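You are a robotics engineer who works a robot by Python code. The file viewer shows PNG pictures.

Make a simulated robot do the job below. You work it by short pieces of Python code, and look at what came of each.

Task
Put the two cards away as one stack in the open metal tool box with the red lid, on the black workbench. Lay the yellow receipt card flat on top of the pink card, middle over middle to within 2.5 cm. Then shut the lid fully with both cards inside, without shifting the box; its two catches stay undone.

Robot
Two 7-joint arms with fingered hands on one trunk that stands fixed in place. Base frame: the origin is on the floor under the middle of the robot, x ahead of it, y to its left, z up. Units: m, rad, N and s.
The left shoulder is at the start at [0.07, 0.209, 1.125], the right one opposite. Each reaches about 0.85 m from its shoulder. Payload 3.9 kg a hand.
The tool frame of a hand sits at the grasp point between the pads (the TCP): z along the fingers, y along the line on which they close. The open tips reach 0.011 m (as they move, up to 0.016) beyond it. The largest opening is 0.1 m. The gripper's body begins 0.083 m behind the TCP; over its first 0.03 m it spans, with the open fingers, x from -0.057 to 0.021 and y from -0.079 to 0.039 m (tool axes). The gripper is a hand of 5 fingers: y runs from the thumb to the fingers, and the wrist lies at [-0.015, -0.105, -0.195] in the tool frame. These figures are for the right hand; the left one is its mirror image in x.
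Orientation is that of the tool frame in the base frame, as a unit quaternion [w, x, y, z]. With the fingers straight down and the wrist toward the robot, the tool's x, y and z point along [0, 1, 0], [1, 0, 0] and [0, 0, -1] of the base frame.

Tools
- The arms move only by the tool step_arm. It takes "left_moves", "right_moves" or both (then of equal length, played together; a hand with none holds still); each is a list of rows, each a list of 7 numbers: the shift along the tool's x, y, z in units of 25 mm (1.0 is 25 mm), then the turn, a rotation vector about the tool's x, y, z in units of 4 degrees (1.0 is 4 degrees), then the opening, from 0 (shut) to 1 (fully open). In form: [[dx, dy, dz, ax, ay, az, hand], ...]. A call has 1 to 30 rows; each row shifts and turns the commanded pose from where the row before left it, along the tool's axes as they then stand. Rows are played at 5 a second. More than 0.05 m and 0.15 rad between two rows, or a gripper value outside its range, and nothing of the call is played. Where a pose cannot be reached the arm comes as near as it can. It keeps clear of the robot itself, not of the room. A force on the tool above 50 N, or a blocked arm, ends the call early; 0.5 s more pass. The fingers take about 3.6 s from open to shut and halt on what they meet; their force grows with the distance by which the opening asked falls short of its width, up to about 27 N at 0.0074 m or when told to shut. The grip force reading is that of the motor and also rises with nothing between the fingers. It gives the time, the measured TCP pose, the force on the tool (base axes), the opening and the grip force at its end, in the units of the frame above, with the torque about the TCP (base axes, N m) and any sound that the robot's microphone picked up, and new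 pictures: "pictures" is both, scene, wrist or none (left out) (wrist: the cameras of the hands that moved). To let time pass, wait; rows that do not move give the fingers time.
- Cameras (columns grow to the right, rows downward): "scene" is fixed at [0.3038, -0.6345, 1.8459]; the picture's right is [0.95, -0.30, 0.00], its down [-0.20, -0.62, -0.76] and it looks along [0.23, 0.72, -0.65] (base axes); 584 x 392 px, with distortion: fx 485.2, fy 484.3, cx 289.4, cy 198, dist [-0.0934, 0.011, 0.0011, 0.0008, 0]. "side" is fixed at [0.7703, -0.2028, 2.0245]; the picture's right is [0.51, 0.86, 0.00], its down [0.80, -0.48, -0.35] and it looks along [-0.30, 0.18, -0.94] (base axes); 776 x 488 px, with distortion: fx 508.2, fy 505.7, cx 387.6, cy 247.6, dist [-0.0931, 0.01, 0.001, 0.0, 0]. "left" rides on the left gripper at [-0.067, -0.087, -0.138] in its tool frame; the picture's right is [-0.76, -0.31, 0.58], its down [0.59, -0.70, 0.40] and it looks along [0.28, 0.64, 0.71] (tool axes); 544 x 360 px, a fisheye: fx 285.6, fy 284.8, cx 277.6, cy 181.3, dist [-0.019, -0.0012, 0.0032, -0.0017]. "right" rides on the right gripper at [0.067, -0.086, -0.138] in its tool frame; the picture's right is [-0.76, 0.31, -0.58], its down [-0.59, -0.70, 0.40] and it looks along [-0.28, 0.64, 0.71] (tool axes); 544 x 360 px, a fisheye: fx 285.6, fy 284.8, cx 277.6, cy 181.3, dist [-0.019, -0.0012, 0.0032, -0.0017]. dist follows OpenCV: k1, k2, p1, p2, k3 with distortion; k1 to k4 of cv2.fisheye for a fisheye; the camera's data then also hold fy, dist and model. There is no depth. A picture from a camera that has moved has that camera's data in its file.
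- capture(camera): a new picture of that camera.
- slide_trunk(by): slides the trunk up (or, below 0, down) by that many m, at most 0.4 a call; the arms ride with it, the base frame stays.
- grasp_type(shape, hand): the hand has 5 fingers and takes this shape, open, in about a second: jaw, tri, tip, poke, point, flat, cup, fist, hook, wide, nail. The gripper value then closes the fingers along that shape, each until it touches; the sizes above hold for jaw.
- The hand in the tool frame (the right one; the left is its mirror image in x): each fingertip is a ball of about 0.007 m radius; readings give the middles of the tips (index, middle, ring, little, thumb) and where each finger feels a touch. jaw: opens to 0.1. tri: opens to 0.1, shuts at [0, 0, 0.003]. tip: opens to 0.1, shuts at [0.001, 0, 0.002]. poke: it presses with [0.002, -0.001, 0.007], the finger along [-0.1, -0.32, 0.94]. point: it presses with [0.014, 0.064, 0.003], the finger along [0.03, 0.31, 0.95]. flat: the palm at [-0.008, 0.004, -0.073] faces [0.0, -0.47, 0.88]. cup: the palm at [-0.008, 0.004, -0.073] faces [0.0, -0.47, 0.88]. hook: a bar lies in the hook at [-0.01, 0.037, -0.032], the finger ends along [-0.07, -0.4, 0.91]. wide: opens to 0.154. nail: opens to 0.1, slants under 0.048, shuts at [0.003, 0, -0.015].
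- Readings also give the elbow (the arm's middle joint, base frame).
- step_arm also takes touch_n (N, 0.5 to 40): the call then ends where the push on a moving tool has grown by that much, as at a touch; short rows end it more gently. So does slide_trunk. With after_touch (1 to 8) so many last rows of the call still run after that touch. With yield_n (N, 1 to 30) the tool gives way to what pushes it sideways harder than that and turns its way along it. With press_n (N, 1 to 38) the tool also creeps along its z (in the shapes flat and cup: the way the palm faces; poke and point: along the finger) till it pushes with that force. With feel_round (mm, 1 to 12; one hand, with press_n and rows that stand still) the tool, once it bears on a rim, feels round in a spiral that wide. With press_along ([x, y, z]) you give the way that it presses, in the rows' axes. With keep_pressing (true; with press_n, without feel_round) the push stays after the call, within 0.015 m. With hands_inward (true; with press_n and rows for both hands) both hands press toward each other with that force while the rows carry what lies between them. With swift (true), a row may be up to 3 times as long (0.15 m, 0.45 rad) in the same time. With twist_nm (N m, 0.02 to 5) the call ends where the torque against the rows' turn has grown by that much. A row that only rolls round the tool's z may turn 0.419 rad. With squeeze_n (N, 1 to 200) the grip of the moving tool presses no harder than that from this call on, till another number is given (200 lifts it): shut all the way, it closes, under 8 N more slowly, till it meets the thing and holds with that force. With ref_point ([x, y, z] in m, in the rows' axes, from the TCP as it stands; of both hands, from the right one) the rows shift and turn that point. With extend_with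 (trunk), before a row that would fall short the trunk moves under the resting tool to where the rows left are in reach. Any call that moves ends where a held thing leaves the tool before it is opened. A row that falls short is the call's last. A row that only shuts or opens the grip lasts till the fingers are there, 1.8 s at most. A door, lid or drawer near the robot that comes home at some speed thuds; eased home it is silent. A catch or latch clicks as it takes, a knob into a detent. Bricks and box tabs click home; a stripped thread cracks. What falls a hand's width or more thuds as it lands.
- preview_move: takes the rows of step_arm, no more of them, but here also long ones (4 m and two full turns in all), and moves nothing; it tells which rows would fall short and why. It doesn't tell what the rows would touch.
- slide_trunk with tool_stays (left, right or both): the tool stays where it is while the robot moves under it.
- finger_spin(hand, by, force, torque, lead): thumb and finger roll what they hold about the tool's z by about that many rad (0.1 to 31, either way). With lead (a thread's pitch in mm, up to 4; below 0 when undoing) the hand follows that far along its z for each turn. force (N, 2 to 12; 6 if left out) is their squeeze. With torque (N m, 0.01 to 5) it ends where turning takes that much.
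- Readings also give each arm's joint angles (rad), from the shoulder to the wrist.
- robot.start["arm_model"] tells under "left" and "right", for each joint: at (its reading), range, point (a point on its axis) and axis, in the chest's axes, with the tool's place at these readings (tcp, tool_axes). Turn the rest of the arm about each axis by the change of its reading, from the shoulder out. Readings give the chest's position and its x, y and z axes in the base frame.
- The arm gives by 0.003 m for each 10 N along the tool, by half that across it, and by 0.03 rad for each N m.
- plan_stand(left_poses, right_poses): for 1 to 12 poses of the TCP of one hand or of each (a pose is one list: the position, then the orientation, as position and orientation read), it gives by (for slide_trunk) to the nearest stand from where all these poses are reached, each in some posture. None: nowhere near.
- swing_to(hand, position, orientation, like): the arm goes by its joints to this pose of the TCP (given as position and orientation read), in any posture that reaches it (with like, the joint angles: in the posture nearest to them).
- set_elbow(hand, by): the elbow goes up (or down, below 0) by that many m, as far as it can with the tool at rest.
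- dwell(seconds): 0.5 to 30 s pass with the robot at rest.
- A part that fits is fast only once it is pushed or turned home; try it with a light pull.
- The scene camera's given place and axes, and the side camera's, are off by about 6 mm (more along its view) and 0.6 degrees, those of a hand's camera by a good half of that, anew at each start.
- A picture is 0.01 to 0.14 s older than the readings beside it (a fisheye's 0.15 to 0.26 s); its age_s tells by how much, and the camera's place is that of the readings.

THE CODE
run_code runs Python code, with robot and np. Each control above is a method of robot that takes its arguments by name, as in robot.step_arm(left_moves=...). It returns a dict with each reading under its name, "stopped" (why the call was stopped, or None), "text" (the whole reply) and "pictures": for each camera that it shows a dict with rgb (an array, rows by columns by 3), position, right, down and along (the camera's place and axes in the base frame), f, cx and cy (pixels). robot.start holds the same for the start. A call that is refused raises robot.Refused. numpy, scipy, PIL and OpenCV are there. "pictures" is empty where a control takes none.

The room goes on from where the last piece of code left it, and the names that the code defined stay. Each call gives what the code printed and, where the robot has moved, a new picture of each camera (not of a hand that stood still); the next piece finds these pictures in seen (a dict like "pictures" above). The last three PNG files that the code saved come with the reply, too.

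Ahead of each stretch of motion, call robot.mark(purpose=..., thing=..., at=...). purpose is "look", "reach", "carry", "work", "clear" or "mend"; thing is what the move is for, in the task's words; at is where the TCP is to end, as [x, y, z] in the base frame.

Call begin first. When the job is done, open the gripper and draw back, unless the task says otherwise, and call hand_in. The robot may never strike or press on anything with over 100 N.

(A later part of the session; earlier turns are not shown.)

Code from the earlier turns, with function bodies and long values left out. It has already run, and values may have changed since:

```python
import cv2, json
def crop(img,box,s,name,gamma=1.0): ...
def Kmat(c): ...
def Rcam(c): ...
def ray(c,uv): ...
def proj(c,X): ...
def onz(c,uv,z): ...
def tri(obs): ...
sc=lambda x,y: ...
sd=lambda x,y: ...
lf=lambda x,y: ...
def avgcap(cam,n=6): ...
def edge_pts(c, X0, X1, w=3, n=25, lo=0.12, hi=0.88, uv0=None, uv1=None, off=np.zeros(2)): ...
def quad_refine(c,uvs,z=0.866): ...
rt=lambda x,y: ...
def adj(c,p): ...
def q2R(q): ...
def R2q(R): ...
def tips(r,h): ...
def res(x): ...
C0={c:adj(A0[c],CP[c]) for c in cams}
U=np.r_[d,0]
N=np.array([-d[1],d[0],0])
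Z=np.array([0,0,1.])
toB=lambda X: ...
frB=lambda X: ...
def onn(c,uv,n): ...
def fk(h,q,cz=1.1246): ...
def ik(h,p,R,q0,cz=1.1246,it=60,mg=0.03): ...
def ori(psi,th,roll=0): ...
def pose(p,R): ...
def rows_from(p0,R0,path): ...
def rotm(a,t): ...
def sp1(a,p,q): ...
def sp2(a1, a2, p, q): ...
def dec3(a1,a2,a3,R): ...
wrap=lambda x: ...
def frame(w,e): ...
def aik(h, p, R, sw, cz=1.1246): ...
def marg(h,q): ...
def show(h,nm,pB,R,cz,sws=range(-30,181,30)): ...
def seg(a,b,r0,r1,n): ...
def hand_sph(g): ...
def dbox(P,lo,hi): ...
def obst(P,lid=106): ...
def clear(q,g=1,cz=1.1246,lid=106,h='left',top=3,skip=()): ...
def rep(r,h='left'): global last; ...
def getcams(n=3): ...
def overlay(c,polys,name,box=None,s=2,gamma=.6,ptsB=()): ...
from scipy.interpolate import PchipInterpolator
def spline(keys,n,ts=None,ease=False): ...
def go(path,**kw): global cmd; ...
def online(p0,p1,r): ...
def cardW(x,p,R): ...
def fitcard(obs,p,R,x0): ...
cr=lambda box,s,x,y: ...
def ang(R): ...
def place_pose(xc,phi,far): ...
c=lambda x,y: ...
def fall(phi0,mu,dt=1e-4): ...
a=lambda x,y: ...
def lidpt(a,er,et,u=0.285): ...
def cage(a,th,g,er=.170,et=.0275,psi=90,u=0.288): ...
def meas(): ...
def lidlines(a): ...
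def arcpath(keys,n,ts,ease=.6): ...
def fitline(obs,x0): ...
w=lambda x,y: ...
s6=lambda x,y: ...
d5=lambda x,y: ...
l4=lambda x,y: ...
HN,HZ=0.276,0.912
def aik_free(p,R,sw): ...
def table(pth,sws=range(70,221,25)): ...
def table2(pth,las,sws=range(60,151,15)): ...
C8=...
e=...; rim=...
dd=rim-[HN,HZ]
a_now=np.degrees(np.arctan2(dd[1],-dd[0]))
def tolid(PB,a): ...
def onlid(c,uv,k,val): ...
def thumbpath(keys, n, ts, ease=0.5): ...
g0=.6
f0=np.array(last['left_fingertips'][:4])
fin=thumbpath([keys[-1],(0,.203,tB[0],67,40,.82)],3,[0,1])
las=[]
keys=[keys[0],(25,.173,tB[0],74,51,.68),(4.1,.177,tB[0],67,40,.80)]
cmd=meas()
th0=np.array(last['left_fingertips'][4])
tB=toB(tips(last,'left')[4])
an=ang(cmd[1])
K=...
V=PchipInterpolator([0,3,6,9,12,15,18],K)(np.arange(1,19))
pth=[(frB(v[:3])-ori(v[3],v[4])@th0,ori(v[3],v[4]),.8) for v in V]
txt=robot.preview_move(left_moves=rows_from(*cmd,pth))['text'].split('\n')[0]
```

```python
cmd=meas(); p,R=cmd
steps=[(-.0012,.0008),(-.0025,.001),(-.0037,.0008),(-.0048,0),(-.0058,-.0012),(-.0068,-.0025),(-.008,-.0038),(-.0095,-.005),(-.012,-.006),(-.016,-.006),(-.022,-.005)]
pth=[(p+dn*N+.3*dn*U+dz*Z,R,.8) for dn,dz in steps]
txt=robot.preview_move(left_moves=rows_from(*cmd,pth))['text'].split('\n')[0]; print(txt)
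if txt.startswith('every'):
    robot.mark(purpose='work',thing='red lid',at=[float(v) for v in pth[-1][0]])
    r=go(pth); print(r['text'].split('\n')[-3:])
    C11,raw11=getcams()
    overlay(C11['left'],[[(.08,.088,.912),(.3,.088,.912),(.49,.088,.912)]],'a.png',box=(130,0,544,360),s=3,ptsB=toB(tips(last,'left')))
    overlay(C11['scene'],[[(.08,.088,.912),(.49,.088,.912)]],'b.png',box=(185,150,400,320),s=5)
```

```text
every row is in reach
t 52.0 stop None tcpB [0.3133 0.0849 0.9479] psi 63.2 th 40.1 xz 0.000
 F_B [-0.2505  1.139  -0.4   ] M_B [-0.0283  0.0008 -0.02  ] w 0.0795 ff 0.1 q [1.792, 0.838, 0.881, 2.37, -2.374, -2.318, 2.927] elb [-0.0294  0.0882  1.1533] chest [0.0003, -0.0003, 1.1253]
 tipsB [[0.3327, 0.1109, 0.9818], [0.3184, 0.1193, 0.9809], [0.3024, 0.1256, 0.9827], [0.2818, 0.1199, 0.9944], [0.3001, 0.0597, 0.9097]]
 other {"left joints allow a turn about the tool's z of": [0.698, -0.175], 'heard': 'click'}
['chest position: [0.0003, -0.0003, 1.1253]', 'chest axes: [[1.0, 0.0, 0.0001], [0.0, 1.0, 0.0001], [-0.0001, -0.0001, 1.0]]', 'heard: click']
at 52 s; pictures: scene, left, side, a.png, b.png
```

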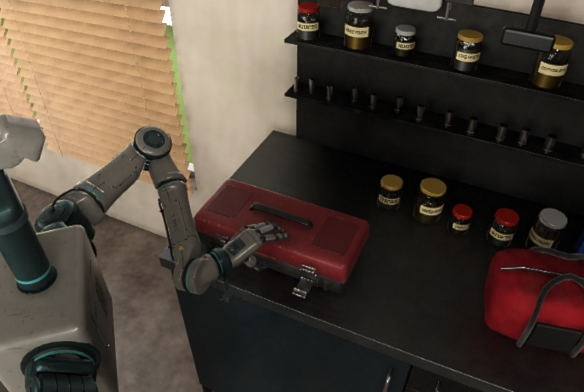

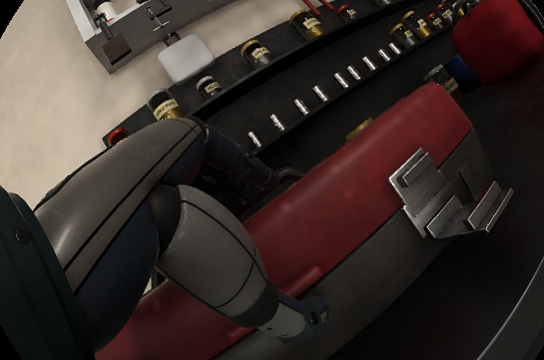

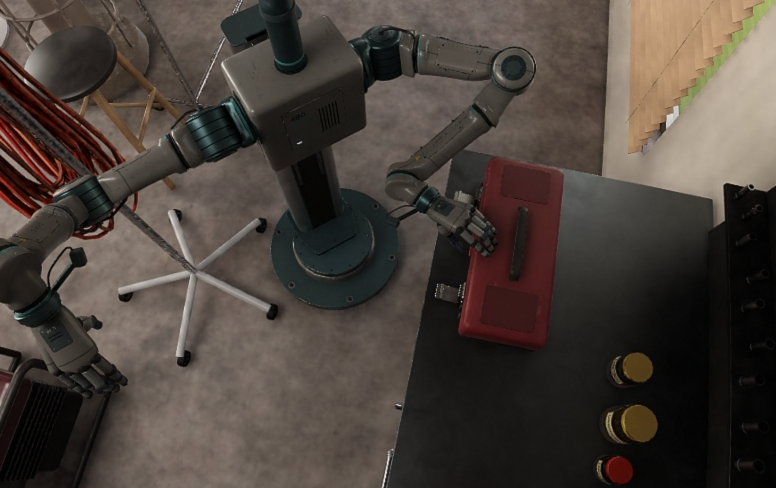

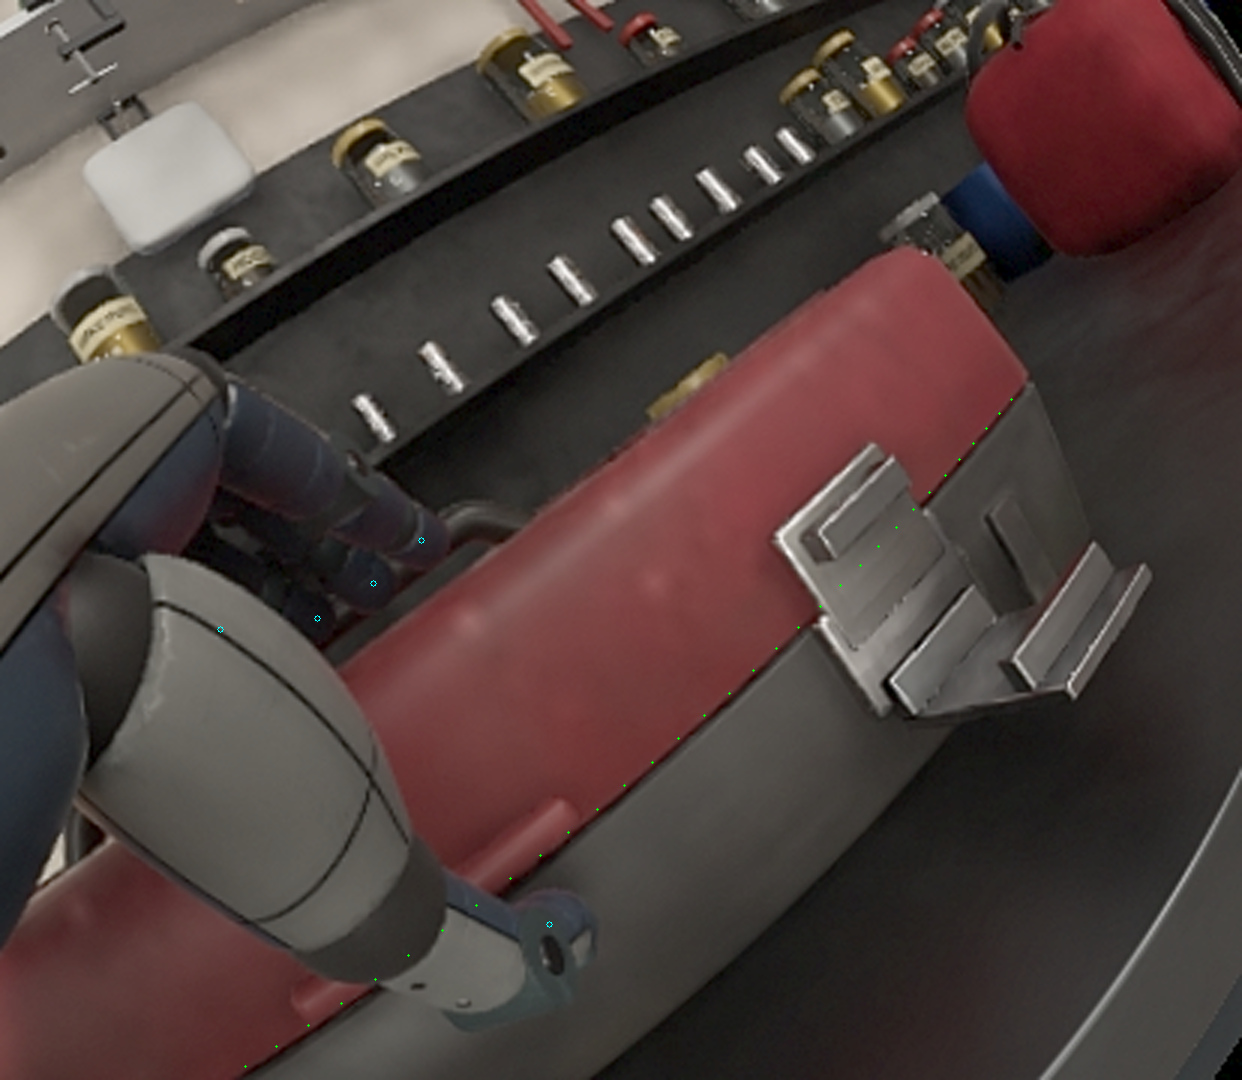

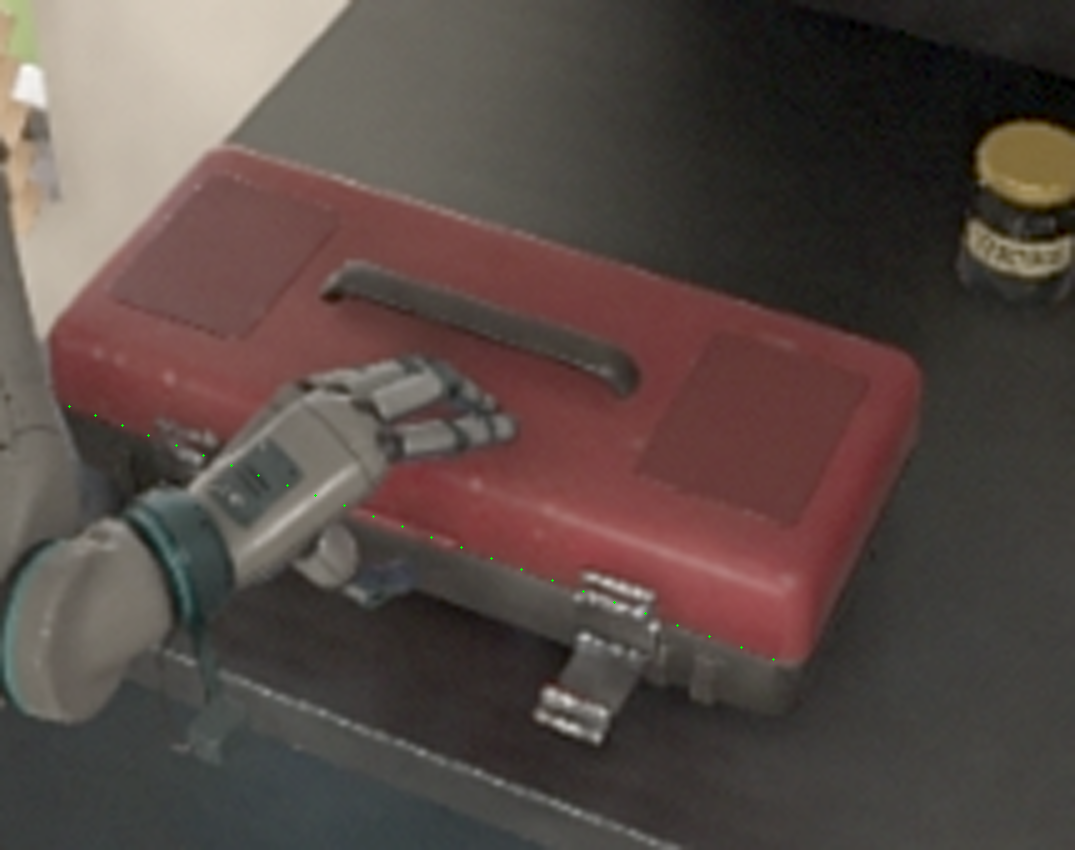

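```python
cmd=meas(); b=toB(cmd[0]); an=ang(cmd[1])
pth=spline([(*b,*an,.8),(0.335,0.068,1.01,67,47,0,.93),(0.385,0.05,1.11,72,60,0,1)],9,ease=True)
txt=robot.preview_move(left_moves=rows_from(*cmd,pth))['text'].split('\n')[0]; print(txt)
cl=[min(clear(q,g,lid=0,top=1)[0] for sw in(90,105,120) for q in aik('left',p,R,sw)) for p,R,g in pth]; print(cl)
if txt.startswith('every') and min(cl)[0]>.005:
    robot.mark(purpose='clear',thing='red lid',at=[float(v) for v in pth[-1][0]])
    r=go(pth)
    C12,raw12=getcams()
    for cam,box,s,nm in[('scene',(150,110,584,392),3,'a.png'),('side',(400,130,776,488),3,'b.png')]:
        mix=(C12[cam]['rgb']*.5+C0[cam]['rgb']*.5).astype(np.uint8); crop(mix,box,s,nm,.65)
    crop(C12['scene']['rgb'],(185,150,400,320),5,'c.png',.65)
    for nm,(x0,y0,x1,y1) in dict(left_catch=(450,186,474,212),right_catch=(432,279,457,306)).items():
        g=lambda c:(c['side']['rgb'][y0:y1,x0:x1].astype(np.float32)).mean(2)
        print(nm,cv2.findTransformECC(g(C0),g(C12),np.eye(2,3,dtype=np.float32),cv2.MOTION_TRANSLATION)[1][:,2],'px')
```

```text
every row is in reach
[(0.011, 'fingers', 'lid'), (0.019, 'fingers', 'lid'), (0.032, 'thumb', 'lid'), (0.04, 'thumb', 'lid'), (0.053, 'thumb', 'lid'), (0.076, 'thumb', 'lid'), (0.101, 'thumb', 'lid'), (0.119, 'thumb', 'lid'), (0.131, 'thumb', 'lid')]
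t 54.2 stop None tcpB [0.3859 0.05   1.1112] psi 71.8 th 60.0 xz -0.001
 F_B [ 0.0404 -1.0622  0.9   ] M_B [-0.021   0.0077  0.03  ] w 0.0995 ff 0.1 q [2.012, 0.607, 1.454, 2.058, -1.424, -2.382, 2.651] elb [0.027  0.0643 1.2315] chest [0.0004, -0.0002, 1.1251]
 tipsB [[0.4059, 0.0938, 1.139], [0.3912, 0.1021, 1.1361], [0.3759, 0.1051, 1.1396], [0.3563, 0.098, 1.1548], [0.3709, 0.0041, 1.0796]]
 other {"left joints allow a turn about the tool's z of": [5.934, -0.873]}
left_catch [-2.9695 -4.424 ] px
right_catch [-0.4636 -0.1995] px
at 54 s; pictures: scene, left, side, a.png, b.png, c.png
```

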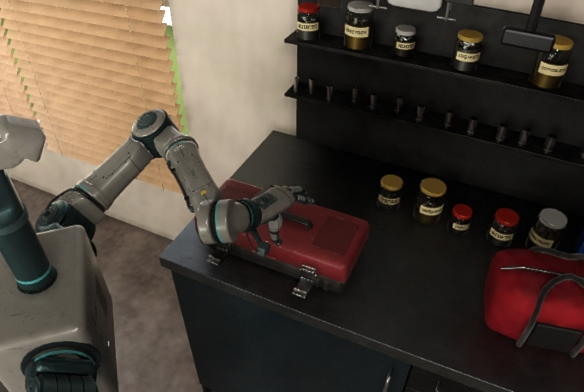

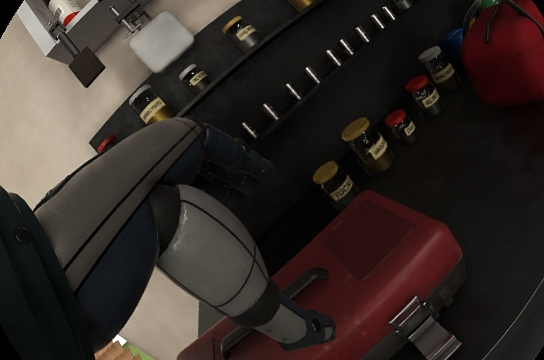

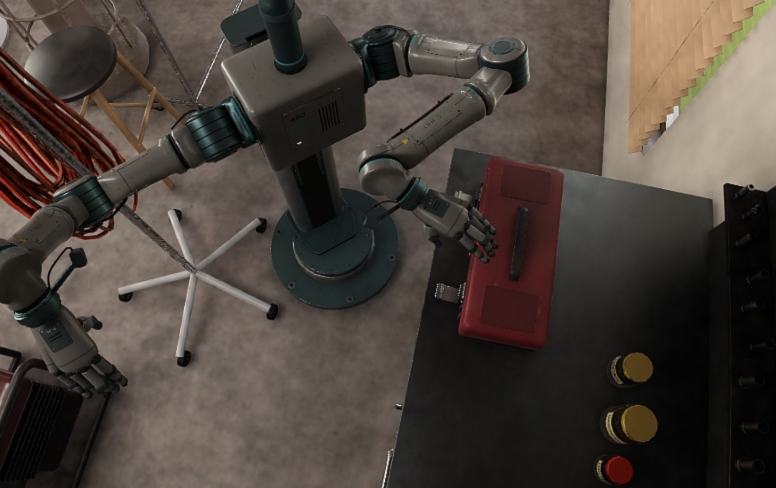

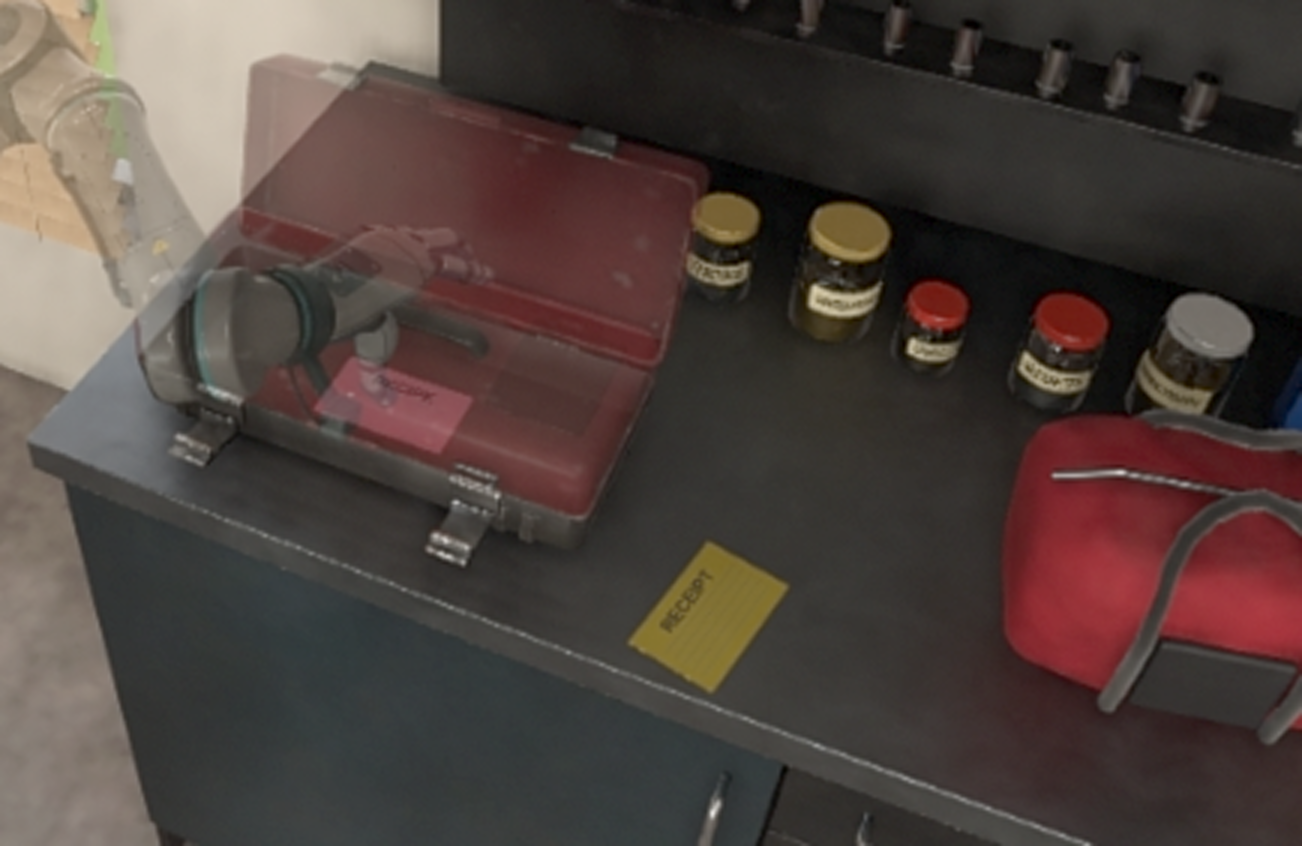

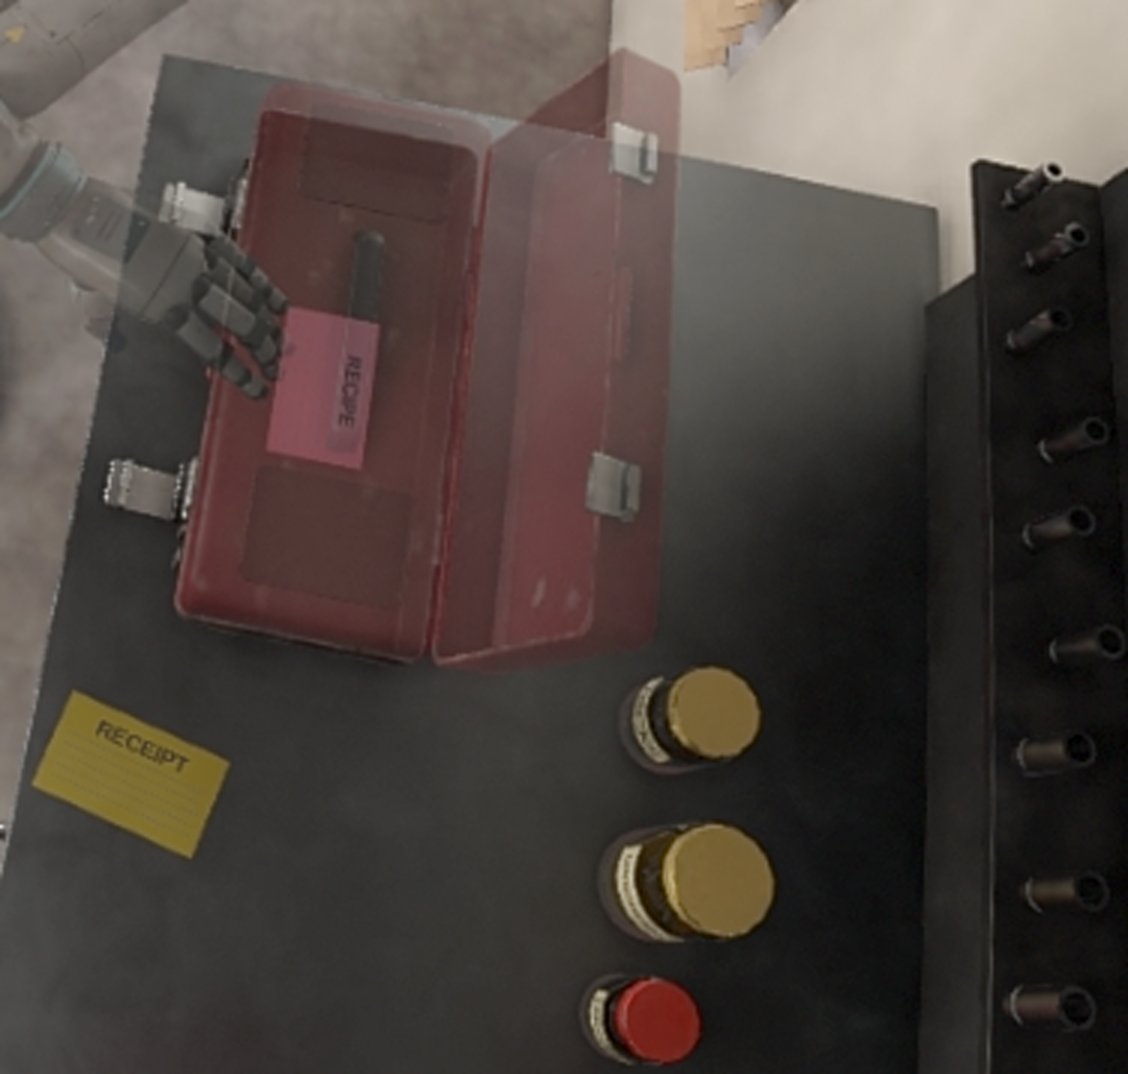

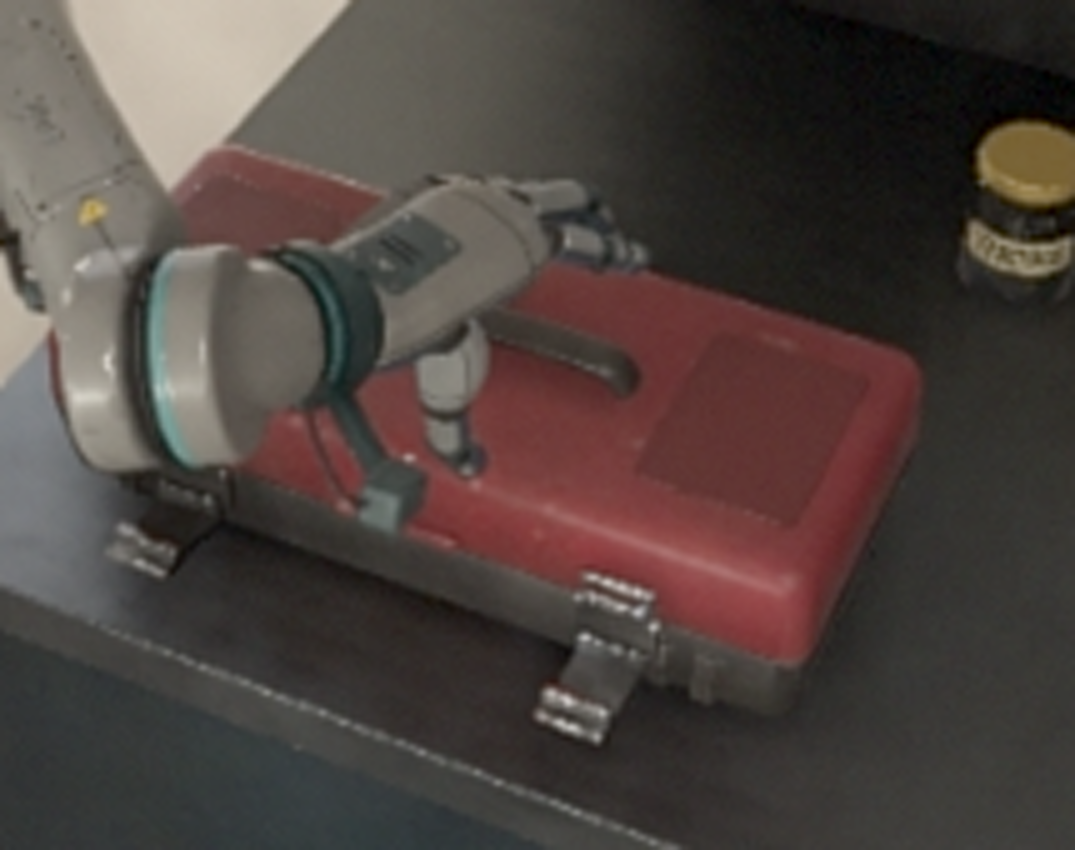

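Request:
hand_in()

```text
Handed in.
```

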